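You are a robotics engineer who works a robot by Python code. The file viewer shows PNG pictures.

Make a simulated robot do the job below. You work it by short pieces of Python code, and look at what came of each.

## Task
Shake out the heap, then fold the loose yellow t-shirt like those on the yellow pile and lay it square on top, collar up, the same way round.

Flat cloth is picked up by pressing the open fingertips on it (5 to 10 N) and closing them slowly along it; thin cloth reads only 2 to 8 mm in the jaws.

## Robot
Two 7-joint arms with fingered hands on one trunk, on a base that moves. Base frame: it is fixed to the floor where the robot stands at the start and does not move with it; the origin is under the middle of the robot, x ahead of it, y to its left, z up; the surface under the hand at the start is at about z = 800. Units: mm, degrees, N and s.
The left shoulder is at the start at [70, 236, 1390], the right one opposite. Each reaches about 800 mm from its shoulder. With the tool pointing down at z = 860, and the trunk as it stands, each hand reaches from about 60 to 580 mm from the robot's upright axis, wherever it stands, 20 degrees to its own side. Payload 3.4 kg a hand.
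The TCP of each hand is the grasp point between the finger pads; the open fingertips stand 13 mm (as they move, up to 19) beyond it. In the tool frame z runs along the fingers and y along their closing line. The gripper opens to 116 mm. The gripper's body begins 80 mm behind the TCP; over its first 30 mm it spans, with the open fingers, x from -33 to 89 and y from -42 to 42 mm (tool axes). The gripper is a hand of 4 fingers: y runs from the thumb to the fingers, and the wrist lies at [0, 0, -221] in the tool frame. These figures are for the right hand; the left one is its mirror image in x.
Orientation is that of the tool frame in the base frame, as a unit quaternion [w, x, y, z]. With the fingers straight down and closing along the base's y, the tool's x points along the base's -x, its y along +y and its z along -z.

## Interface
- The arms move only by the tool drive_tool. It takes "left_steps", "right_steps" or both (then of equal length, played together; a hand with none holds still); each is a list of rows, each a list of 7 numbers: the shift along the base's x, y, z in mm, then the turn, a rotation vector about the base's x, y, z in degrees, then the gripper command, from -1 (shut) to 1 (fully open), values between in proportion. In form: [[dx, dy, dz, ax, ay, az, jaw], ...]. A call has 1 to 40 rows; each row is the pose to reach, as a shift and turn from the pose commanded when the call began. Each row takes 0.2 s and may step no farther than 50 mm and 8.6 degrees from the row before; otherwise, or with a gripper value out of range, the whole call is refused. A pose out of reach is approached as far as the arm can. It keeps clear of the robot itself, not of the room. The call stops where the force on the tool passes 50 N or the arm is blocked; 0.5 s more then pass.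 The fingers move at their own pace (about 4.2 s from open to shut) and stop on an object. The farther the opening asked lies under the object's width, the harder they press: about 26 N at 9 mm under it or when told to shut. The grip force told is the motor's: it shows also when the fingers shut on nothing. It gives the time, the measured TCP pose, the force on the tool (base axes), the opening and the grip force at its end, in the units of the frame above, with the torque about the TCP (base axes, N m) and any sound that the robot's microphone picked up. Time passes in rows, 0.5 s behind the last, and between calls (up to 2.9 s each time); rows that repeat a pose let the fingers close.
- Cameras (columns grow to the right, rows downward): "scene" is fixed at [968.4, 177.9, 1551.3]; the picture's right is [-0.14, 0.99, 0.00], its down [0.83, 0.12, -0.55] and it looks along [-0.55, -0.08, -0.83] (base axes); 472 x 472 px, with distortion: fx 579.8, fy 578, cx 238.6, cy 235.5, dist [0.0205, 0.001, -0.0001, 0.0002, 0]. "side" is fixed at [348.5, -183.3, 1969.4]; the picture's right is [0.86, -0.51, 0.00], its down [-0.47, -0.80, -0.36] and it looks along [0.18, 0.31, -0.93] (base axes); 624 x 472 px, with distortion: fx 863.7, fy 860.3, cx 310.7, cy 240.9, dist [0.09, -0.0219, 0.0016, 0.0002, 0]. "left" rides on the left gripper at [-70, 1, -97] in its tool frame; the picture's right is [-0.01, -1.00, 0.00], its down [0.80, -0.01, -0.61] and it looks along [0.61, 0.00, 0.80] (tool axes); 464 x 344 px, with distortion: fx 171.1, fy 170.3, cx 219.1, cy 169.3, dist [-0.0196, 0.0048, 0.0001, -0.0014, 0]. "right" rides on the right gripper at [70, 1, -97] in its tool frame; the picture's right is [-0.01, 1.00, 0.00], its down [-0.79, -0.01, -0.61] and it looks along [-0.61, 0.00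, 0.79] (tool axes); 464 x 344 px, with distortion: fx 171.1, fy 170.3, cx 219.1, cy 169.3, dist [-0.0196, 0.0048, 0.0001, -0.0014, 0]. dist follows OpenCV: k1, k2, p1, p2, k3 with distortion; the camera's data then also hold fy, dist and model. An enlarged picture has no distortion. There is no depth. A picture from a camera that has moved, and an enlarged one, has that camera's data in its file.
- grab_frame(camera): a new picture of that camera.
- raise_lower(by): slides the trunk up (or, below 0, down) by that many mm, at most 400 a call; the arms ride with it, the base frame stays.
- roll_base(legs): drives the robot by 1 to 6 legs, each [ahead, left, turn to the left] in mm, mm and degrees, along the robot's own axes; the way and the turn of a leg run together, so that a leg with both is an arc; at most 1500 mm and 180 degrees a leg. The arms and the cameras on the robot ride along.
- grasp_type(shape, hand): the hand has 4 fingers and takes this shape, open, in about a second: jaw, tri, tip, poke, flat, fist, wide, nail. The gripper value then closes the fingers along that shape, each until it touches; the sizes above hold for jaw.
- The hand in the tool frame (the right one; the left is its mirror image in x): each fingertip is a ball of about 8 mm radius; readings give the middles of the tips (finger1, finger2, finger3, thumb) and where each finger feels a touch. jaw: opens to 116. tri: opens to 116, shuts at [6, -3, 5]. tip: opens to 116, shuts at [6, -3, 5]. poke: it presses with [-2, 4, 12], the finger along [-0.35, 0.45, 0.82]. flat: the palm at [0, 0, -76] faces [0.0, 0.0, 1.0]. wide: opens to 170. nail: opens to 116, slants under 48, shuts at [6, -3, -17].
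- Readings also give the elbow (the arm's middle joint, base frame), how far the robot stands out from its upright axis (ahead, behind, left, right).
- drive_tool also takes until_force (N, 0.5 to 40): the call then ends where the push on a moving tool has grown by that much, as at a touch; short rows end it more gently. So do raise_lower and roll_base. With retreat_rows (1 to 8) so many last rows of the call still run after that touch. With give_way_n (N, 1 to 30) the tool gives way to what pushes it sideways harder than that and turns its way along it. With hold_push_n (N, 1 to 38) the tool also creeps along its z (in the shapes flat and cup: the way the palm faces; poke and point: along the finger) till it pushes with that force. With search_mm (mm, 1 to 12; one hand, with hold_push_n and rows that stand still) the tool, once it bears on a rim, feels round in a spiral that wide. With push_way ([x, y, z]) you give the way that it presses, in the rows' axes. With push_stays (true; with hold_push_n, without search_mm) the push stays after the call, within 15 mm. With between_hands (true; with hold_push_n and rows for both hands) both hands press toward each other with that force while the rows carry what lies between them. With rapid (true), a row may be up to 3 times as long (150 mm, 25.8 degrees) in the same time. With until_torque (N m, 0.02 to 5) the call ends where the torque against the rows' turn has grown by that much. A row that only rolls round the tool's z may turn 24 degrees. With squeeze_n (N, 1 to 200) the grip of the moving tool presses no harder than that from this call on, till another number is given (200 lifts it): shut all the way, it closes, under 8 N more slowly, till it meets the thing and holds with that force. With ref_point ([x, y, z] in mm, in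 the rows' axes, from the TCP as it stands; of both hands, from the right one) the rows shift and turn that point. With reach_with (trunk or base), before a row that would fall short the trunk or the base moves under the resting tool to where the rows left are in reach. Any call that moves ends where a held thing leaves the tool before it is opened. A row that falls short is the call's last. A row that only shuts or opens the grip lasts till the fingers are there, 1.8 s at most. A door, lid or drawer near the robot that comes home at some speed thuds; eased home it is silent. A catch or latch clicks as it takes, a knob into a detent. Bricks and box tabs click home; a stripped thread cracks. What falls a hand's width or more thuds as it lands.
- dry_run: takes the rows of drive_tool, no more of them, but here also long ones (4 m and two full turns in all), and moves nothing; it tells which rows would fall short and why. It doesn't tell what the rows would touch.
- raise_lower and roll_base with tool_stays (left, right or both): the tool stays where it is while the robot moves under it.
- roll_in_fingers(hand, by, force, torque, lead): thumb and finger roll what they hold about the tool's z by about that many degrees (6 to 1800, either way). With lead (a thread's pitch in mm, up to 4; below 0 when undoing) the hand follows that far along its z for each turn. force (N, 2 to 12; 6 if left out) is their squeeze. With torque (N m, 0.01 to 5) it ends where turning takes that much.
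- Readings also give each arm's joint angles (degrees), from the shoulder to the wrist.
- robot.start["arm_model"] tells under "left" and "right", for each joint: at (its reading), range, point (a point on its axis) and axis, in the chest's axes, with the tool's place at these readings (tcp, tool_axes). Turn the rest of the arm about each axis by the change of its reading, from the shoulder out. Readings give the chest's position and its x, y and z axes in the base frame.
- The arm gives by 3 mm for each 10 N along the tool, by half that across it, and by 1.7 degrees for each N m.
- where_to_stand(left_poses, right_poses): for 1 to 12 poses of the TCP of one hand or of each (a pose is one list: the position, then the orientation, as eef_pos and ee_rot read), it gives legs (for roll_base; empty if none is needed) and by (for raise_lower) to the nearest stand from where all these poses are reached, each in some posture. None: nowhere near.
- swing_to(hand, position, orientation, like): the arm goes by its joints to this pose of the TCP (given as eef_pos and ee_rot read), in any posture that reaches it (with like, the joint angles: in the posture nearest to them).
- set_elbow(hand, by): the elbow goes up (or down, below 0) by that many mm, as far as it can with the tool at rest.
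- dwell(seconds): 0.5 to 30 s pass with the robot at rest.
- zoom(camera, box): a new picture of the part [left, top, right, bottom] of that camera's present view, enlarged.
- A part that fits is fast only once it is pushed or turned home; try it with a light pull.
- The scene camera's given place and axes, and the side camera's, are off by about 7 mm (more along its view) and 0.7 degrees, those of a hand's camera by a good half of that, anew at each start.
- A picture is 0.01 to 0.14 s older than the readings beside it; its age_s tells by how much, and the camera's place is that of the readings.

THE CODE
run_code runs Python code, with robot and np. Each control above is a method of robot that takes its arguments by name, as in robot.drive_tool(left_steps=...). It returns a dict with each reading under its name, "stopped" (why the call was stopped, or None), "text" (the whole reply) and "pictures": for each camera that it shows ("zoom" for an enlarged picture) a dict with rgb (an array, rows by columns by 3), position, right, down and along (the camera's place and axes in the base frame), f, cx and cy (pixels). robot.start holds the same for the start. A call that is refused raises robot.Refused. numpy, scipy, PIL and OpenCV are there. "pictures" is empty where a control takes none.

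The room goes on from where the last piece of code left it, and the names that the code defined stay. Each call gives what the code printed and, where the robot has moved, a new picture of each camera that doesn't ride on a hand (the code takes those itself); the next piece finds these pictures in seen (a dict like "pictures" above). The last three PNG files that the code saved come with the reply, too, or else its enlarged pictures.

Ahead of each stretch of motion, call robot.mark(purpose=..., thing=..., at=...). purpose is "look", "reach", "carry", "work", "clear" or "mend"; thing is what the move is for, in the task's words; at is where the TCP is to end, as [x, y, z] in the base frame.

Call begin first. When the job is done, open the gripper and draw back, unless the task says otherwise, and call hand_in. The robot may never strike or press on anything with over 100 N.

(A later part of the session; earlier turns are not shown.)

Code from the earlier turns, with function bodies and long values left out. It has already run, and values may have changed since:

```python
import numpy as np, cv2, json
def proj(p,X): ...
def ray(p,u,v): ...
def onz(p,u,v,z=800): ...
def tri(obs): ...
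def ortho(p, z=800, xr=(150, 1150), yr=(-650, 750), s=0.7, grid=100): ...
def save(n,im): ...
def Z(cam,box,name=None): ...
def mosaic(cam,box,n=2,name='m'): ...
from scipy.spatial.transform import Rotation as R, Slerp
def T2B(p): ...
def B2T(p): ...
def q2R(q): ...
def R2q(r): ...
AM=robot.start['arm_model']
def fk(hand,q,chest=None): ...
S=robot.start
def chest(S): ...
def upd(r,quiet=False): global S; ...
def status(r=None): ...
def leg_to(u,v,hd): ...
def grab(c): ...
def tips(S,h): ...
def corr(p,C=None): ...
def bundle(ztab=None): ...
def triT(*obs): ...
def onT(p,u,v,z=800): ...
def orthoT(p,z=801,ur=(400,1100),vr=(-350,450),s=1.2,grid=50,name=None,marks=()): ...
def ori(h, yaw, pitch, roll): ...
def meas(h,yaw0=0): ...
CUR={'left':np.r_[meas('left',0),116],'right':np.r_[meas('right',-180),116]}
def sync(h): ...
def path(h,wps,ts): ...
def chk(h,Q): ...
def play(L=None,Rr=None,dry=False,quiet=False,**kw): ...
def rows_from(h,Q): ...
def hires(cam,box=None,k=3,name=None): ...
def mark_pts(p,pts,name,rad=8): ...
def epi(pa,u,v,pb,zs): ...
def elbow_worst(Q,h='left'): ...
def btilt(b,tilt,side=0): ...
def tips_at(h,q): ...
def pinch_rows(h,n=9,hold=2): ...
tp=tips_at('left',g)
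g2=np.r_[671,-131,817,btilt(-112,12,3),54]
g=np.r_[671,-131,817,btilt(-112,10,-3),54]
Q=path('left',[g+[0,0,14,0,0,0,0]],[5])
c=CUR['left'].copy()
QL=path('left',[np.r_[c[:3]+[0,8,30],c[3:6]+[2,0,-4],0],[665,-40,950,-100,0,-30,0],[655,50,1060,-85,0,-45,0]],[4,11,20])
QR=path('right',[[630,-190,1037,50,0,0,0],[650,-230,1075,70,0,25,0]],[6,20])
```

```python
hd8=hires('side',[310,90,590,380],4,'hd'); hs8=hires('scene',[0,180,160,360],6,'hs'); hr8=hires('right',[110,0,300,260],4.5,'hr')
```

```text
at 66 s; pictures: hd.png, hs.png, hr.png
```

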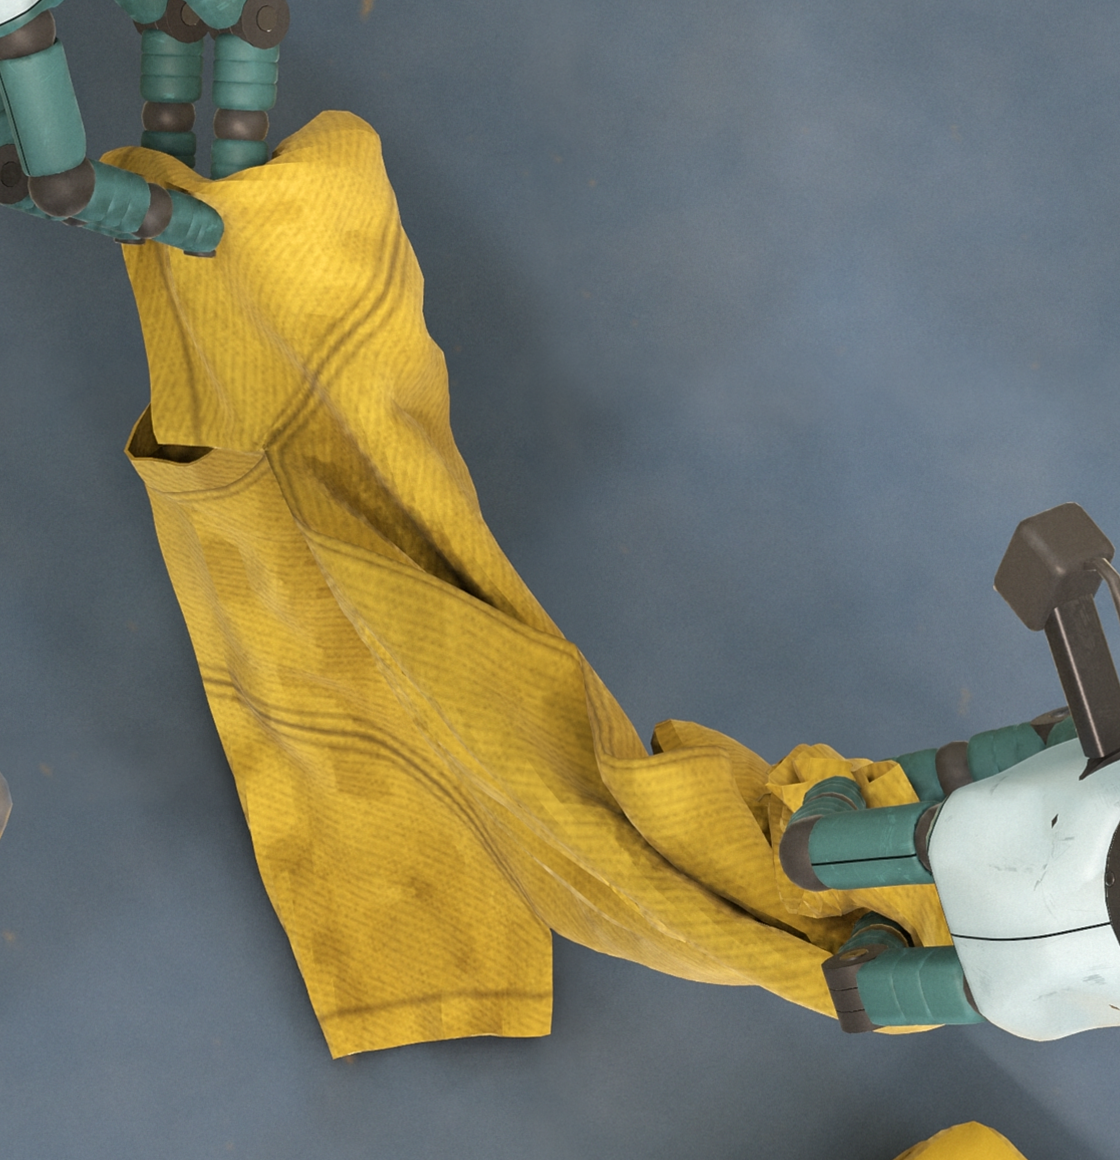

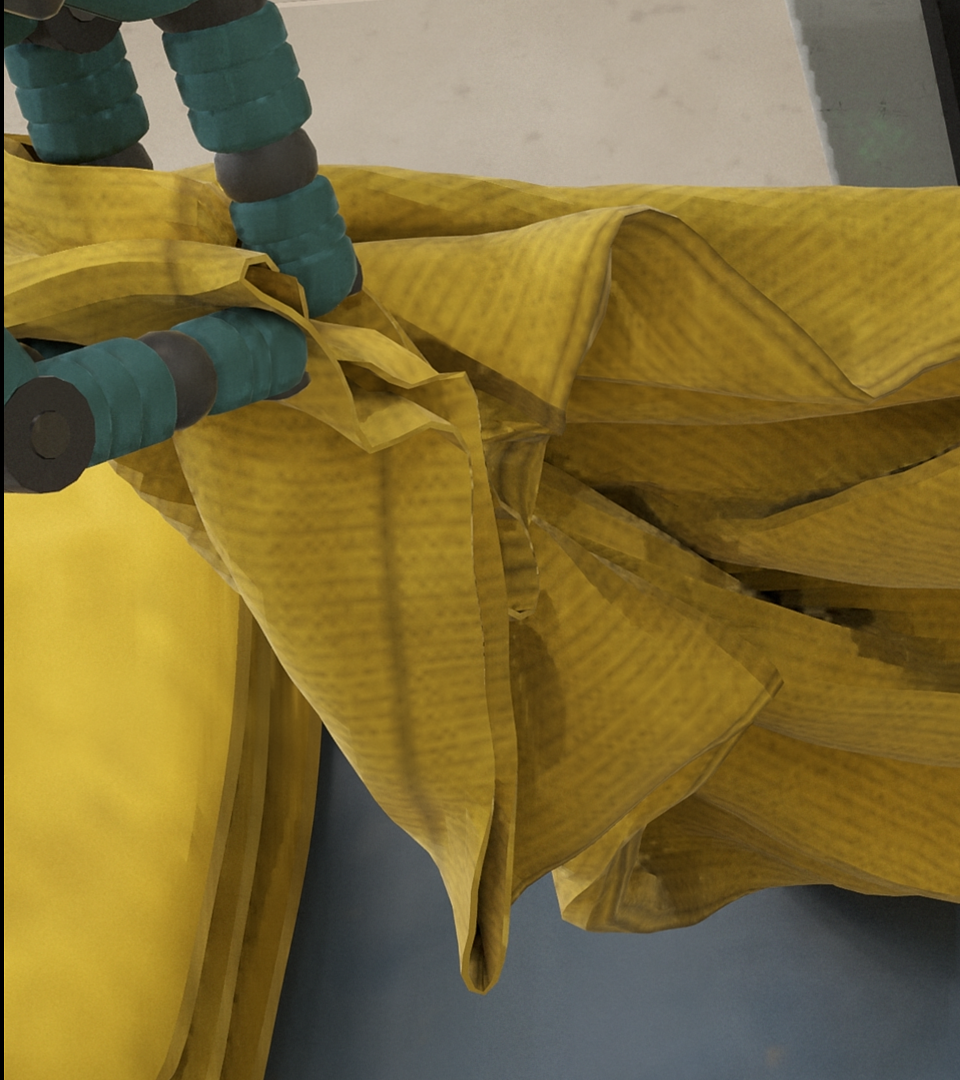

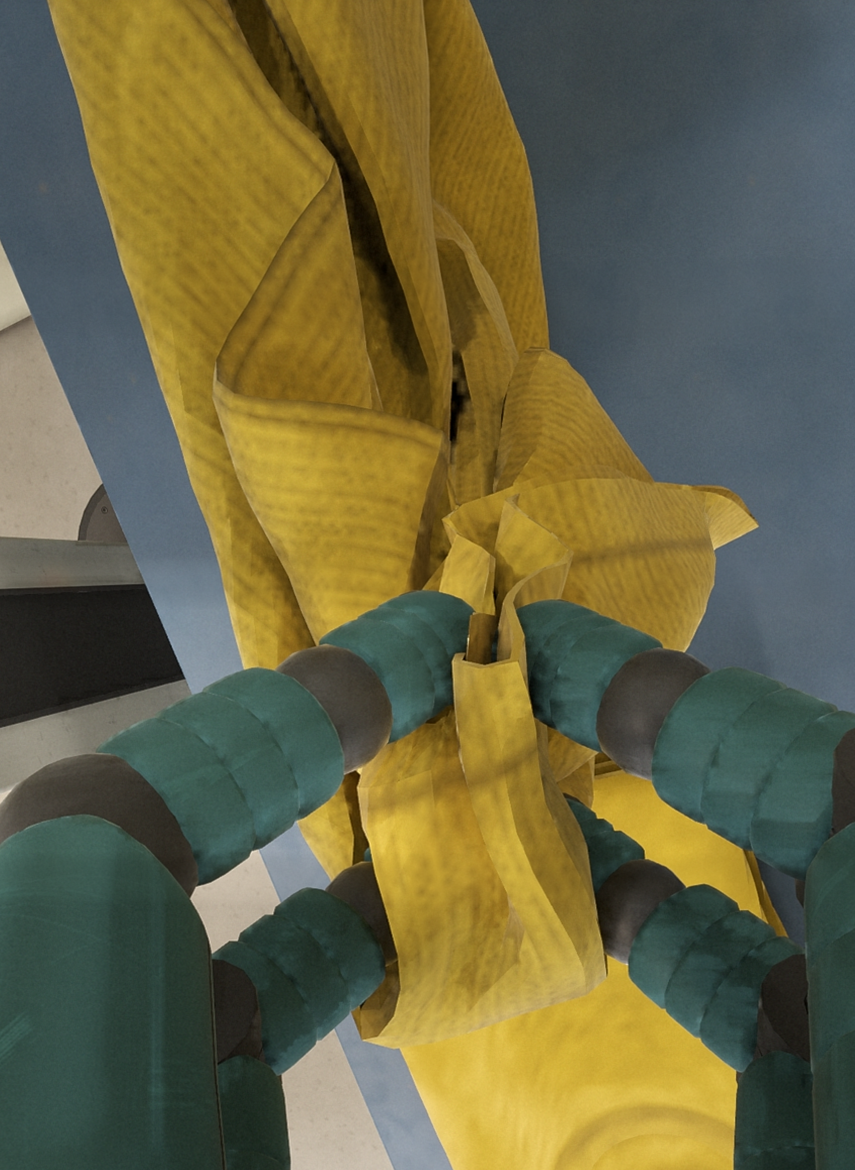

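```python
robot.mark(purpose='work',thing='shake out the t-shirt: lay the hem aside to free the other sleeve',at=T2B([790,-175,880]).tolist())
QL=path('left',[[668,25,985,-85,0,-42,0]],[12])
QR=path('right',[[730,-210,1000,70,8,18,0],[790,-175,880,70,15,8,0]],[6,12])
print(elbow_worst(QL)); play(QL,QR,quiet=True)
robot.mark(purpose='clear',thing='hem of the t-shirt',at=T2B([700,-270,1020]).tolist())
QR=path('right',[[790,-177,882,70,15,8,50],[780,-205,960,72,12,10,62],[700,-270,1020,80,0,10,62]],[9,14,21])
play(None,QR)
hd9=hires('side',[310,90,600,400],3.5,'hd'); hs9=hires('scene',[40,170,340,440],3.5,'hs')
```

```text
worst elbow v 366, max reach 437, min 398, wrist v 206
["left joints allow a turn about the tool's z of: [190.0, -170.0]", "right joints allow a turn about the tool's z of: [300.0, -70.0]"]
t 74.9 stopped None | base [256.1, -55.4, 13.1] T [ 241.  -111.5 1389.6]
left T [668.   25.8 983.2] z [-0.0, -0.67, -0.74] y [1.0, 0.06, -0.06] F [0.6, 0.0, 2.9] gap 9.5 gf 11.7 elbowT [ 380.6  279.5 1174. ] q [12.3, 37.1, -26.5, 94.4, 78.3, -73.9, 22.5]
right T [ 700.5 -269.7 1020.4] z [0.01, 0.18, -0.98] y [0.99, -0.17, -0.02] F [0.3, -0.3, -0.7] gap 61.5 gf 0.1 elbowT [ 507.1 -528.6 1334. ] q [75.6, 47.0, -98.4, 99.1, -97.2, 64.7, -117.4]
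   right joints allow a turn about the tool's z of : [290.0, -50.0]
["right joints allow a turn about the tool's z of: [290.0, -50.0]"]
at 75 s; pictures: scene, side, hd.png, hs.png
```

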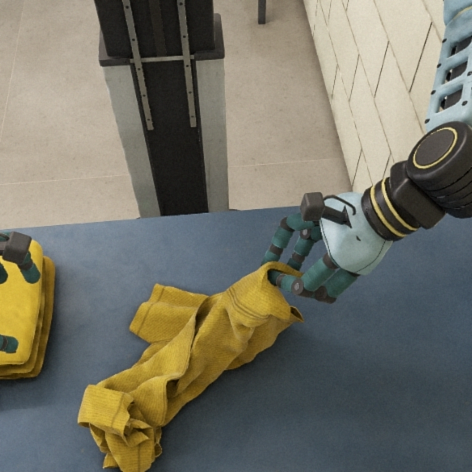

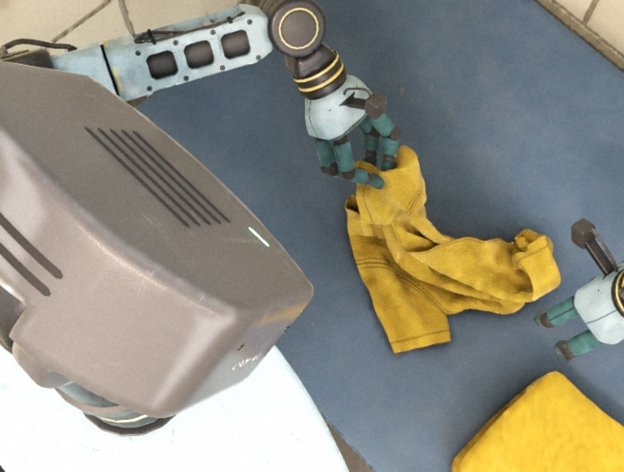

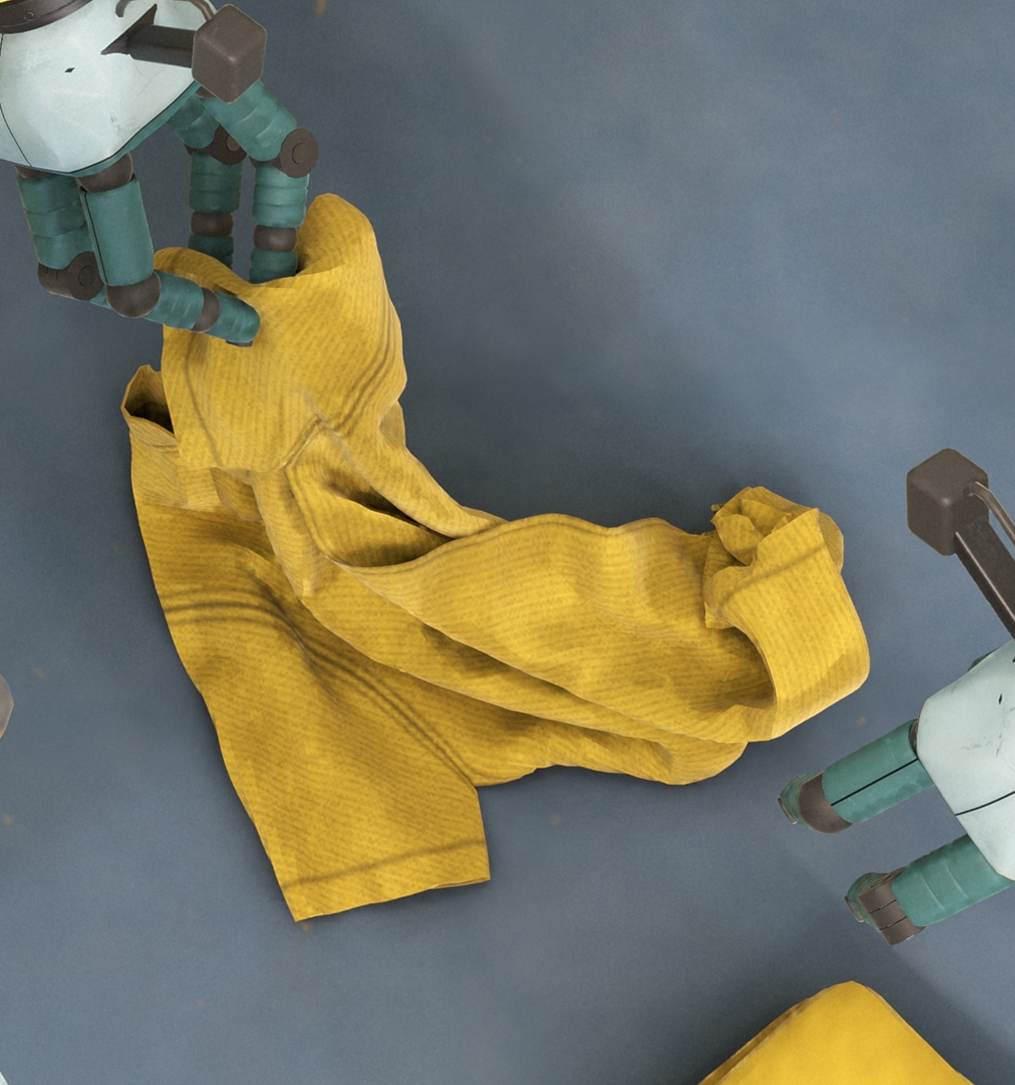

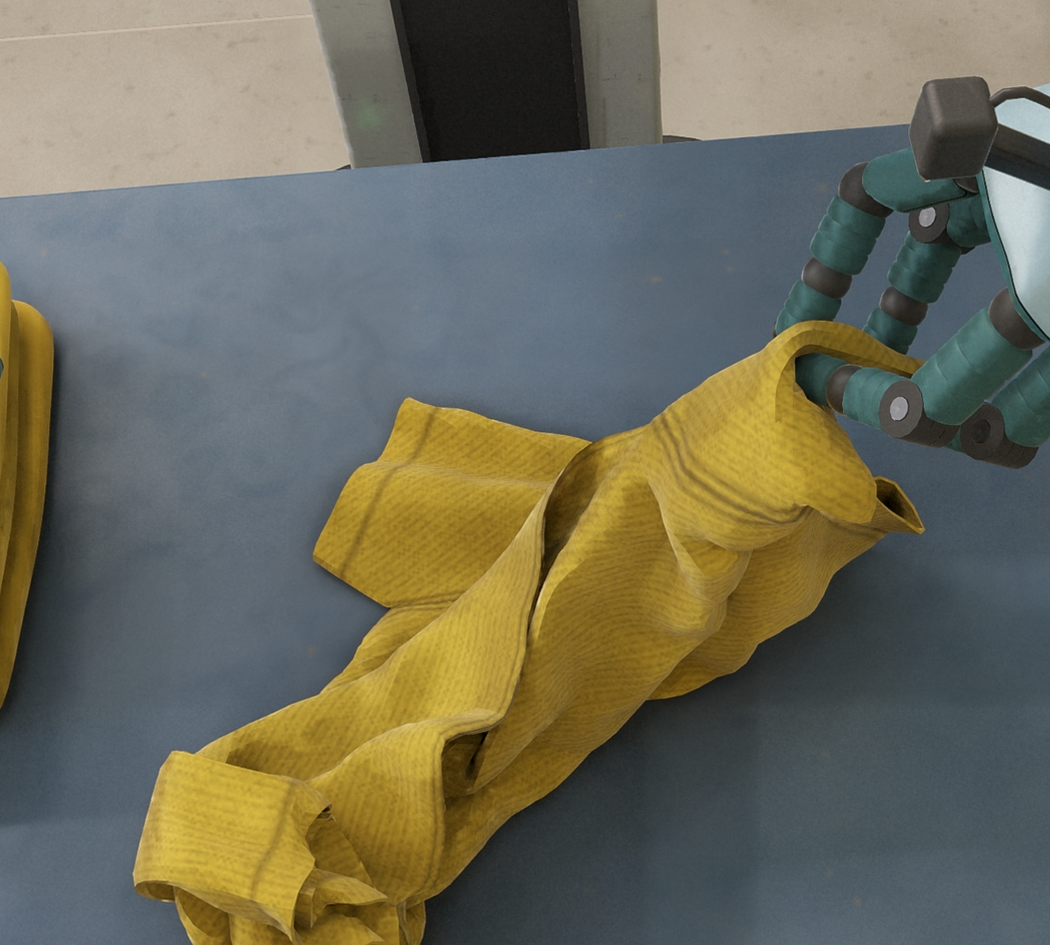

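```python
print('top corner',triT((hd9,297,920),(hs9,407,398)))
print('under corner',triT((hd9,490,880),(hs9,314,558)))
print('armpit',triT((hd9,478,786),(hs9,388,607)))
print('collar',triT((hd9,122,408),(hs9,923,532)))
print([onT(hd9,*q,806) for q in [(260,835),(225,750),(200,690),(165,610)]])
g=np.r_[578,-108,812,btilt(80,0,0),56]; tp=tips_at('right',g); print(tp)
save('o',np.hstack([orthoT(p,806,(500,720),(-200,60),2.5,20,marks=tp) for p in (hs9,hd9)]))
```

```text
top corner (array([ 568.1, -138.2,  809.1]), array([0.3, 0.3]))
under corner (array([ 635.7, -177.2,  805.2]), array([0.3, 0.3]))
armpit (array([ 659.7, -147.6,  805.5]), array([0.2, 0.2]))
collar (array([659.7,  61.2, 830.8]), array([2.3, 2.3]))
[array([ 582. , -103.4,  806. ]), array([596.2, -69.1, 806. ]), array([606.3, -44.4, 806. ]), array([619.4, -10.4, 806. ])]
[[ 616.8  -95.5  808. ]
 [ 610.2 -133.   808. ]
 [ 539.2 -120.5  808. ]
 [ 545.8  -83.   808. ]]
at 75 s; pictures: o.png
```

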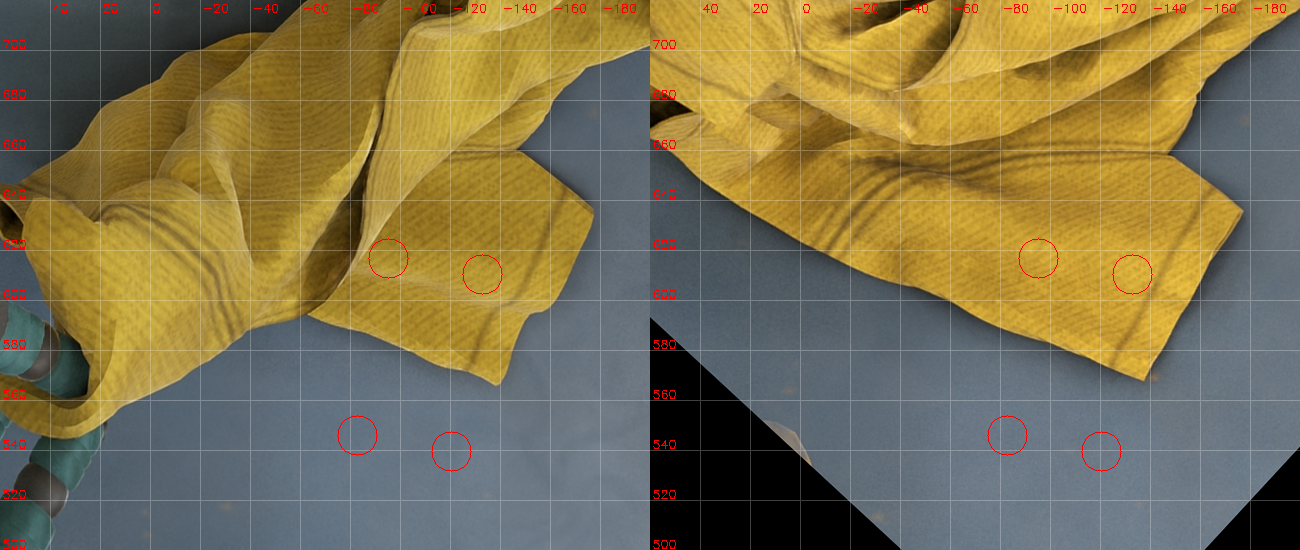

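```python
g=np.r_[603,-116,812,btilt(68,0,1),52]; print(tips_at('right',g))
robot.mark(purpose='reach',thing='second sleeve of the t-shirt',at=T2B(g[:3]).tolist())
QR=path('right',[np.r_[605,-150,915,btilt(70,4,0),52],g+[0,0,12,0,0,0,0]],[9,16])
play(None,QR,quiet=True)
r=play(None,path('right',[g+[0,0,-8,0,0,0,0]],[6]),until_force=6)
print([B2T(x) for x in tips(S,'right')])
r=play(None,pinch_rows('right',12),hold_push_n=7)
print([B2T(x) for x in tips(S,'right')])
hr7=hires('right',[100,60,360,260],3.5,'hr')
```

```text
[[ 641.6 -111.1  807.4]
 [ 627.3 -146.3  807.4]
 [ 564.3 -120.9  808.6]
 [ 578.5  -85.6  808.6]]
["right joints allow a turn about the tool's z of: [280.0, -90.0]"]
t 80.1 stopped stopped in row 5 (right hand): the force on the tool changed by as much as was asked; the commanded pose now lies on the row's line, as far along as the tool got | base [256.1, -55.4, 13.1] T [ 241.3 -110.1 1389.4]
left T [668.5  26.7 982.8] z [-0.0, -0.67, -0.74] y [1.0, 0.06, -0.06] F [0.4, 0.0, 2.7] gap 9.5 gf 11.6 elbowT [ 380.6  279.5 1174. ] q [12.3, 37.1, -26.5, 94.4, 78.3, -73.9, 22.5]
right T [ 603.2 -114.4  815.4] z [-0.01, 0.01, -1.0] y [0.93, -0.37, -0.02] F [0.0, -0.2, 1.1] gap 52.7 gf 0.0 elbowT [ 518.2 -351.6 1213. ] q [51.9, 6.6, -108.5, 66.6, -120.3, 57.4, -82.8]
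   right joints allow a turn about the tool's z of : [280.0, -90.0]
   stopped in row 5 (right hand) : the force on the tool changed by as much as was asked; the commanded pose now lies on the row's line, as far along as the tool got
["right joints allow a turn about the tool's z of: [280.0, -90.0]", "stopped in row 5 (right hand): the force on the tool changed by as much as was asked; the commanded pose now lies on the row's line, as far along as the tool got"]
[array([ 641.6, -109.1,  809.9]), array([ 627.2, -144.7,  810.9]), array([ 563.9, -118.8,  810.5]), array([577.9, -83.5, 811.4])]
t 86.1 stopped None | base [256.1, -55.4, 13.1] T [ 239.9 -110.3 1389.6]
left T [667.5  26.7 983.2] z [-0.0, -0.67, -0.74] y [1.0, 0.06, -0.06] F [0.8, 0.0, 2.4] gap 9.5 gf 12.4 elbowT [ 380.6  279.5 1174. ] q [12.4, 37.1, -26.5, 94.3, 78.3, -73.9, 22.5]
right T [ 603.5 -114.7  812.3] z [-0.01, 0.01, -1.0] y [0.93, -0.37, -0.02] F [1.5, -0.5, 7.1] gap 12.6 gf 26.1 elbowT [ 516.7 -349.2 1211. ] q [51.5, 6.0, -108.5, 65.1, -120.0, 57.0, -83.6]
   left_mean force : [0.61, -0.01, 2.45]
   right_mean force : [0.53, -0.72, 6.66]
   right joints allow a turn about the tool's z of : [280.0, -90.0]
['left_mean force: [0.61, -0.01, 2.45]', 'right_mean force: [0.53, -0.72, 6.66]', "right joints allow a turn about the tool's z of: [280.0, -90.0]"]
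[array([616.4, -99.2, 811. ]), array([ 601.9, -135.5,  810.1]), array([ 587.4, -128.4,  810.4]), array([600.6, -93.1, 809.7])]
at 86 s; pictures: scene, side, hr.png
```

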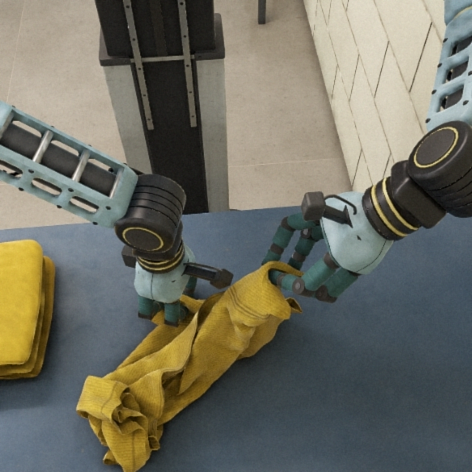

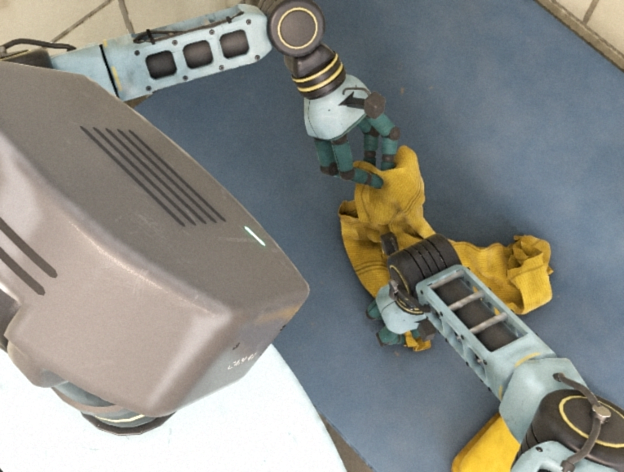

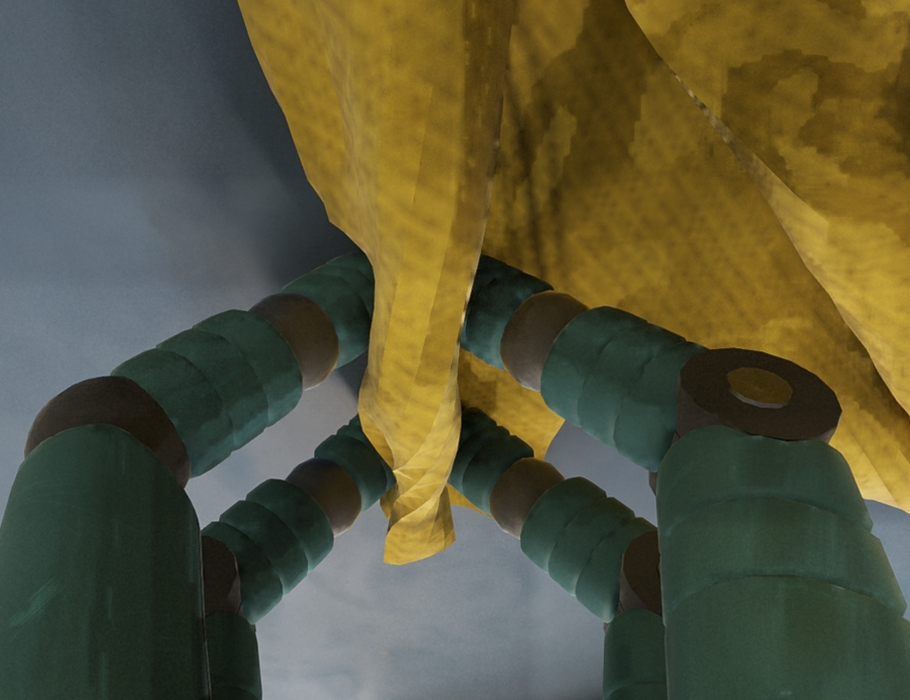

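```python
def ik_path(h,Q,q0=None,ch=None,verbose=True):
    ch=ch or chest(S); q=np.array(S[h+'_joint angles'] if q0 is None else q0,float); lim=np.array(AM[h]['range']); out=[]
    for t in Q:
        pt=T2B(t[:3]); Rt=ori(h,*t[3:6])
        for it in range(25):
            def err(q):
                p,M,_=fk(h,q,ch); return np.r_[pt-p,(Rt*R.from_matrix(M).inv()).as_rotvec()*200]
            e=err(q)
            if np.linalg.norm(e)<0.5: break
            J=np.stack([(e-err(q+0.01*np.eye(7)[i]))/0.01 for i in range(7)],1)
            m=np.minimum(q-lim[:,0],lim[:,1]-q); w=np.clip(m/10,0.05,1)
            Jw=J*w; dq=w*(Jw.T@np.linalg.solve(Jw@Jw.T+0.02*np.eye(6),e)); dq*=min(1,6/np.abs(dq).max())
            q=np.clip(q+dq,lim[:,0],lim[:,1])
        out.append(np.r_[q,B2T(fk(h,q,ch)[2][3]),np.linalg.norm(e)])
    out=np.array(out)
    if verbose: print(h,'end q',out[-1,:7],'elbow',out[-1,7:10],'max elbow v %.0f'%out[:,8].max(),'min elbow z %.0f'%out[:,9].min(),'err %.1f'%out[:,10].max())
    return out
cR=CUR['right'].copy()
QL=path('left',[np.r_[665,28,1000,btilt(-84,43),0],np.r_[635,50,1150,btilt(-68,55),0],np.r_[600,75,1335,btilt(-55,68),0]],[6,17,30])
QR=path('right',[np.r_[cR[:3]+[0,-12,70],btilt(68,8),0],np.r_[615,-235,1120,btilt(62,45),0],np.r_[600,-295,1335,btilt(55,68),0]],[6,17,30])
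ik_path('left',QL); ik_path('right',QR); print(elbow_worst(QL))
print(np.linalg.norm(QL[:,:3]-QR[:,:3],axis=1).round())
play(QL,QR,dry=True);
```

```text
left end q [-20.5  50.2  42.6 144.  105.7 -65.5  68.9] elbow [ 270.   347.5 1232.3] max elbow v 347 min elbow z 1175 err 22.1
right end q [  77.6  115.3  -72.   144.   -35.2   32.1 -140.6] elbow [ 217.9 -606.1 1418.1] max elbow v -350 min elbow z 1213 err 27.4
worst elbow v 400, max reach 436, min 214, wrist v 243
[230. 226. 220. 214. 208. 204. 202. 203. 207. 214. 223. 233. 245. 257.
 268. 279. 287. 295. 303. 312. 321. 329. 337. 345. 352. 358. 363. 367.
 369. 370.]
left max step (np.float64(19.5), np.float64(2.2))
right max step (np.float64(27.2), np.float64(4.0))
left hand would fall short: row 24, 25, 26, 27, 28, 29, 30 (row 24: joint 4 at its end (1 is at the shoulder); short by 5.0 mm and 1.0 degrees; the last pose is in reach with the trunk moved by -100.0 mm; with reach_with the robot looks for a place from which the rows are in reach)
right hand would fall short: row 21, 22, 23, 24, 25, 26, 27, 28, 29, 30 (row 21: joint 4 at its end (1 is at the shoulder); short by 12.0 mm and 1.0 degrees; the last pose is in reach with the trunk moved by -100.0 mm; with reach_with the robot looks for a place from which the rows are in reach)
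left fingertips at the last pose, as now bent (base frame): [[579.0, 208.0, 1350.0], [570.0, 218.0, 1314.0], [558.0, 205.0, 1314.0], [568.0, 195.0, 1349.0]]
right fingertips at the last pose, as now bent (base frame): [[661.0, -148.0, 1350.0], [655.0, -161.0, 1315.0], [640.0, -154.0, 1314.0], [644.0, -140.0, 1349.0]]
at 86 s; pictures: scene, side
```

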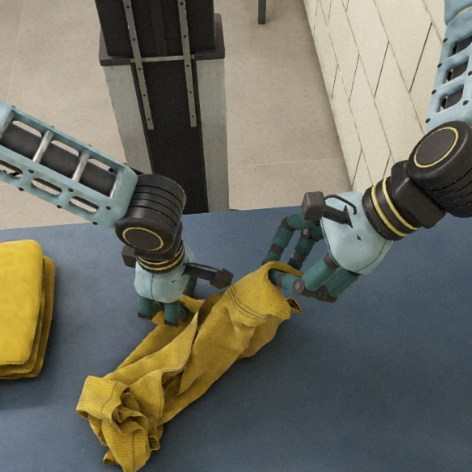

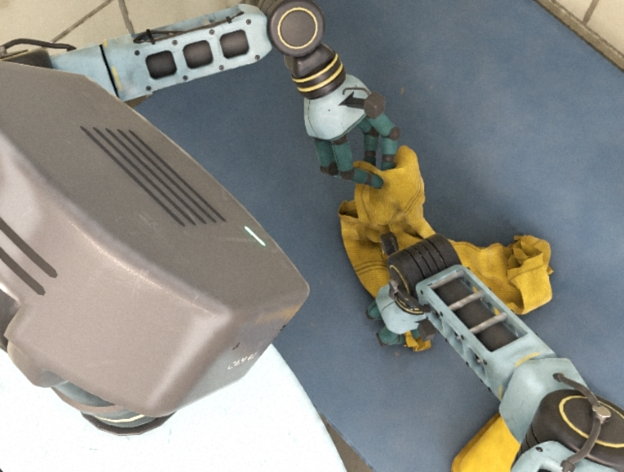

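```python
QL=path('left',[np.r_[668,28,1000,btilt(-84,43),0],np.r_[690,45,1150,btilt(-70,53),0],np.r_[720,65,1330,btilt(-58,65),0]],[6,17,30])
QR=path('right',[np.r_[cR[:3]+[6,-12,70],btilt(68,8),0],np.r_[680,-235,1120,btilt(64,43),0],np.r_[720,-300,1330,btilt(58,65),0]],[6,17,30])
ik_path('left',QL); ik_path('right',QR); print(elbow_worst(QL))
play(QL,QR,dry=True);
```

```text
left end q [ 20.8  48.7   2.7 122.6  92.1 -71.2  68.3] elbow [ 396.8  331.1 1232. ] max elbow v 331 min elbow z 1174 err 0.5
right end q [  83.8   86.9  -77.3  121.6  -51.5   38.2 -129.4] elbow [ 349.4 -618.8 1391.5] max elbow v -350 min elbow z 1213 err 0.5
worst elbow v 395, max reach 436, min 328, wrist v 235
left max step (np.float64(18.8), np.float64(1.9))
right max step (np.float64(28.4), np.float64(3.8))
every row is in reach
left fingertips at the last pose, as now bent (base frame): [[699.0, 224.0, 1344.0], [689.0, 236.0, 1310.0], [676.0, 224.0, 1310.0], [687.0, 212.0, 1343.0]]
right fingertips at the last pose, as now bent (base frame): [[779.0, -124.0, 1344.0], [773.0, -139.0, 1310.0], [757.0, -133.0, 1309.0], [762.0, -117.0, 1344.0]]
at 86 s; pictures: scene, side
```

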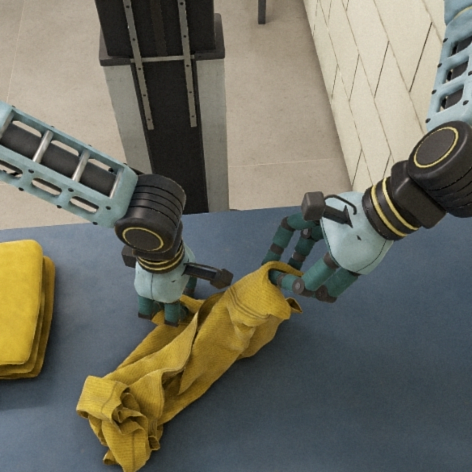

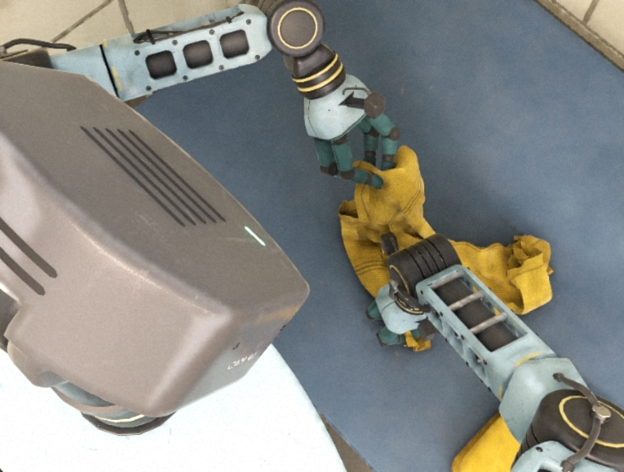

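```python
QL=path('left',[np.r_[668,26,1000,btilt(-84,43),0],np.r_[695,35,1150,btilt(-68,52),0],np.r_[735,50,1330,btilt(-54,63),0]],[6,17,30])
QR=path('right',[np.r_[cR[:3]+[6,-12,70],btilt(68,8),0],np.r_[685,-240,1120,btilt(62,43),0],np.r_[735,-310,1330,btilt(54,63),0]],[6,17,30])
pe=ik_path('left',QL)
robot.mark(purpose='work',thing='shake out the t-shirt by its sleeves',at=T2B([735,-310,1330]).tolist())
r=play(QL[:19],QR[:19]); print(pe[18])
if not r['stopped'] and B2T(S['left_elbow'])[1]<335:
    r=play(QL[19:],QR[19:])
hs10=hires('scene',None,2,'hs'); hl10=hires('left',None,2,'hl'); hr10=hires('right',None,2,'hr')
```

```text
left end q [ 26.3  45.7  -2.7 123.   83.2 -72.6  75.7] elbow [ 417.1  319.5 1230.4] max elbow v 320 min elbow z 1174 err 0.4
t 91.2 stopped None | base [256.1, -55.4, 13.1] T [ 240.4 -111.7 1389.6]
left T [ 701.2   38.3 1179.1] z [0.33, -0.74, -0.58] y [0.91, 0.41, -0.0] F [0.5, 0.4, 2.5] gap 9.5 gf 12.1 elbowT [ 363.7  317.3 1202. ] q [8.3, 45.6, -6.6, 120.7, 83.7, -69.2, 53.6]
right T [ 695.  -255.6 1157.9] z [0.36, 0.64, -0.68] y [0.87, -0.49, -0.01] F [-0.2, 2.2, -2.1] gap 12.2 gf 26.0 elbowT [ 397.9 -606.  1364. ] q [73.5, 76.0, -88.0, 124.7, -87.0, 35.0, -109.2]
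   left joints allow a turn about the tool's z of : [220.0, -120.0]
   right joints allow a turn about the tool's z of : [280.0, -60.0]
["left joints allow a turn about the tool's z of: [220.0, -120.0]", "right joints allow a turn about the tool's z of: [280.0, -60.0]"]
[   9.6   45.    -7.4  120.2   82.7  -69.9   54.4  366.8  315.6 1201.2
    0.4]
t 93.9 stopped None | base [256.1, -55.4, 13.1] T [ 240.4 -111.8 1389.6]
left T [ 734.3   51.  1328.2] z [0.52, -0.72, -0.45] y [0.81, 0.58, -0.0] F [0.9, 0.8, 1.9] gap 7.7 gf 12.2 elbowT [ 412.3  323.5 1232. ] q [24.9, 47.0, -1.8, 123.9, 84.5, -71.6, 75.5]
right T [ 734.4 -311.6 1327.4] z [0.52, 0.72, -0.46] y [0.81, -0.59, -0.0] F [-1.1, 3.4, -1.7] gap 12.1 gf 25.9 elbowT [ 352.7 -619.2 1391. ] q [79.9, 86.5, -72.1, 121.1, -58.3, 38.9, -121.5]
   left joints allow a turn about the tool's z of : [240.0, -100.0]
   right joints allow a turn about the tool's z of : [290.0, -50.0]
["left joints allow a turn about the tool's z of: [240.0, -100.0]", "right joints allow a turn about the tool's z of: [290.0, -50.0]"]
at 94 s; pictures: scene, side, hs.png, hl.png, hr.png
```

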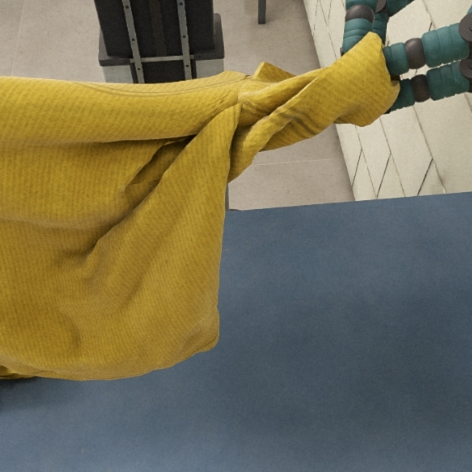

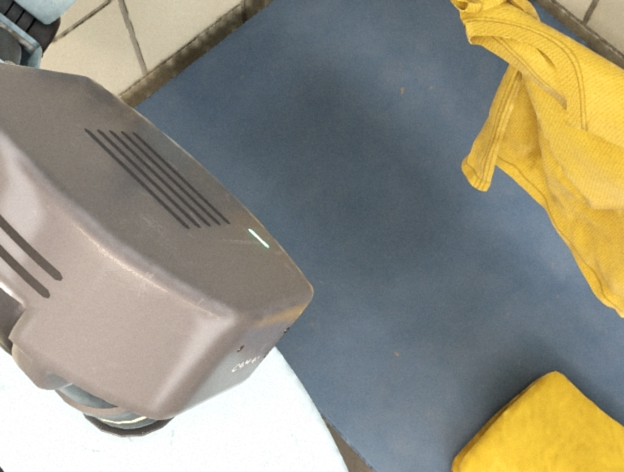

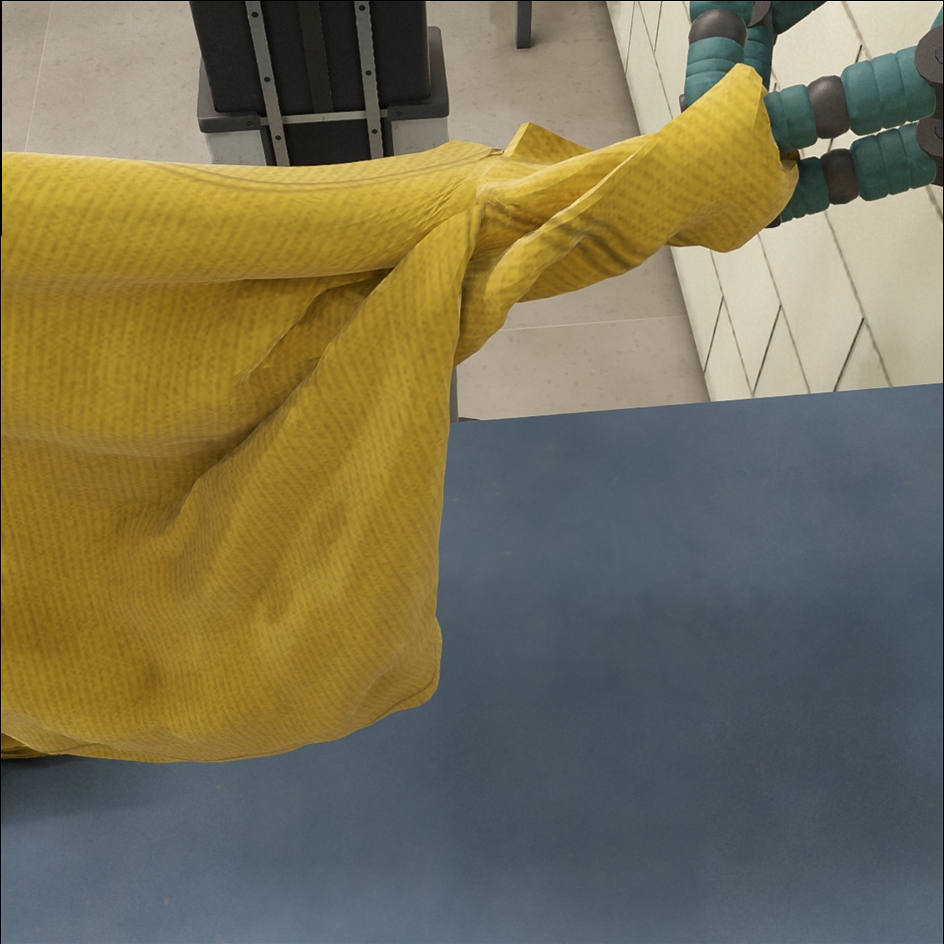

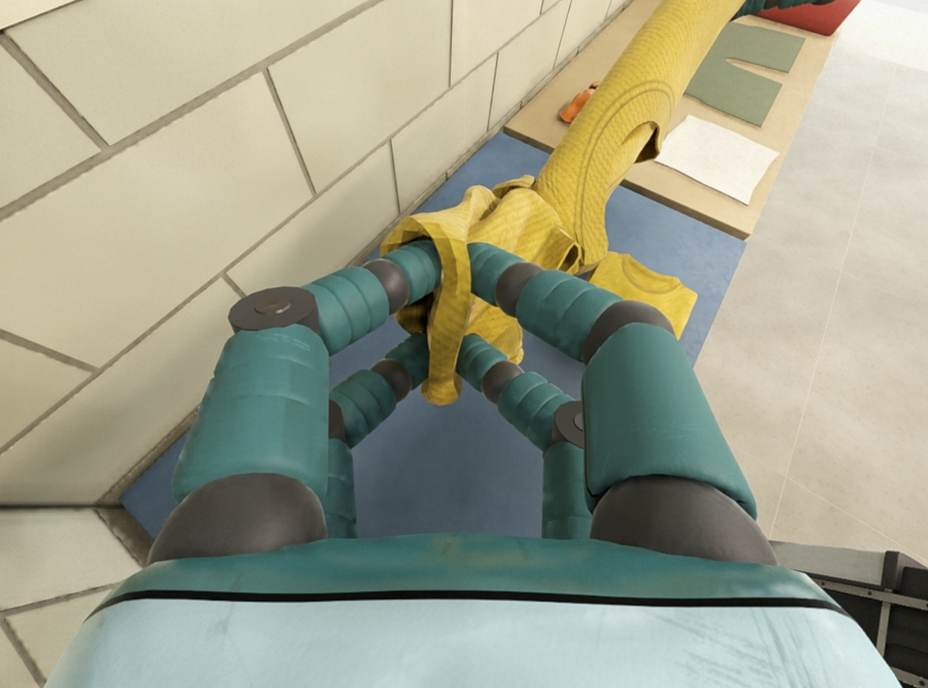

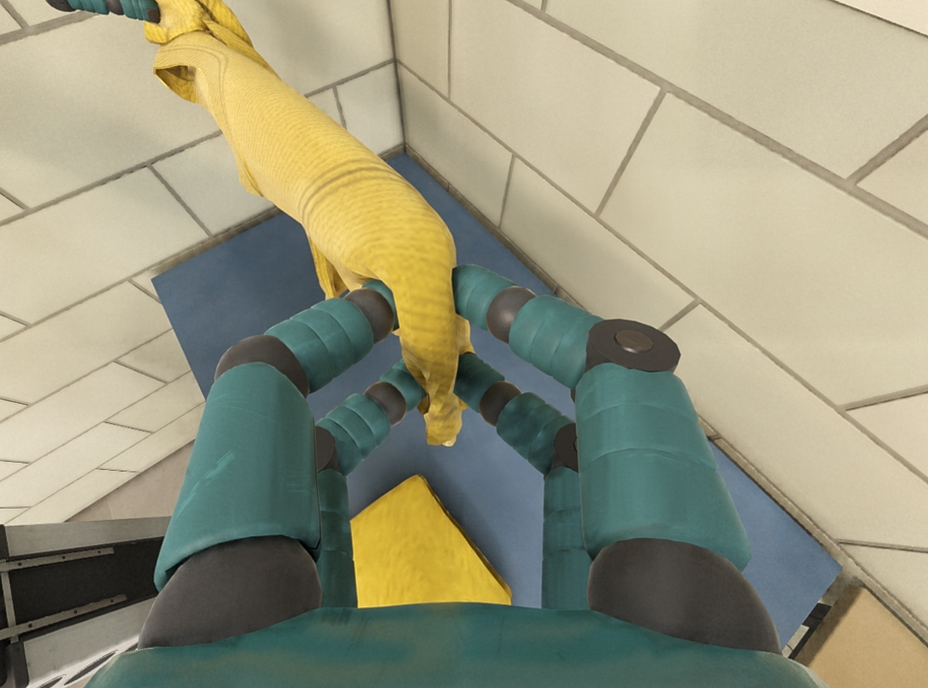

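```python
hs11=hires('scene',[130,0,472,220],3.5,'hs'); hd11=hires('side',[430,0,624,340],3.5,'hd'); hl11=hires('left',[170,0,400,200],5,'hl')
```

```text
at 94 s; pictures: hs.png, hd.png, hl.png
```

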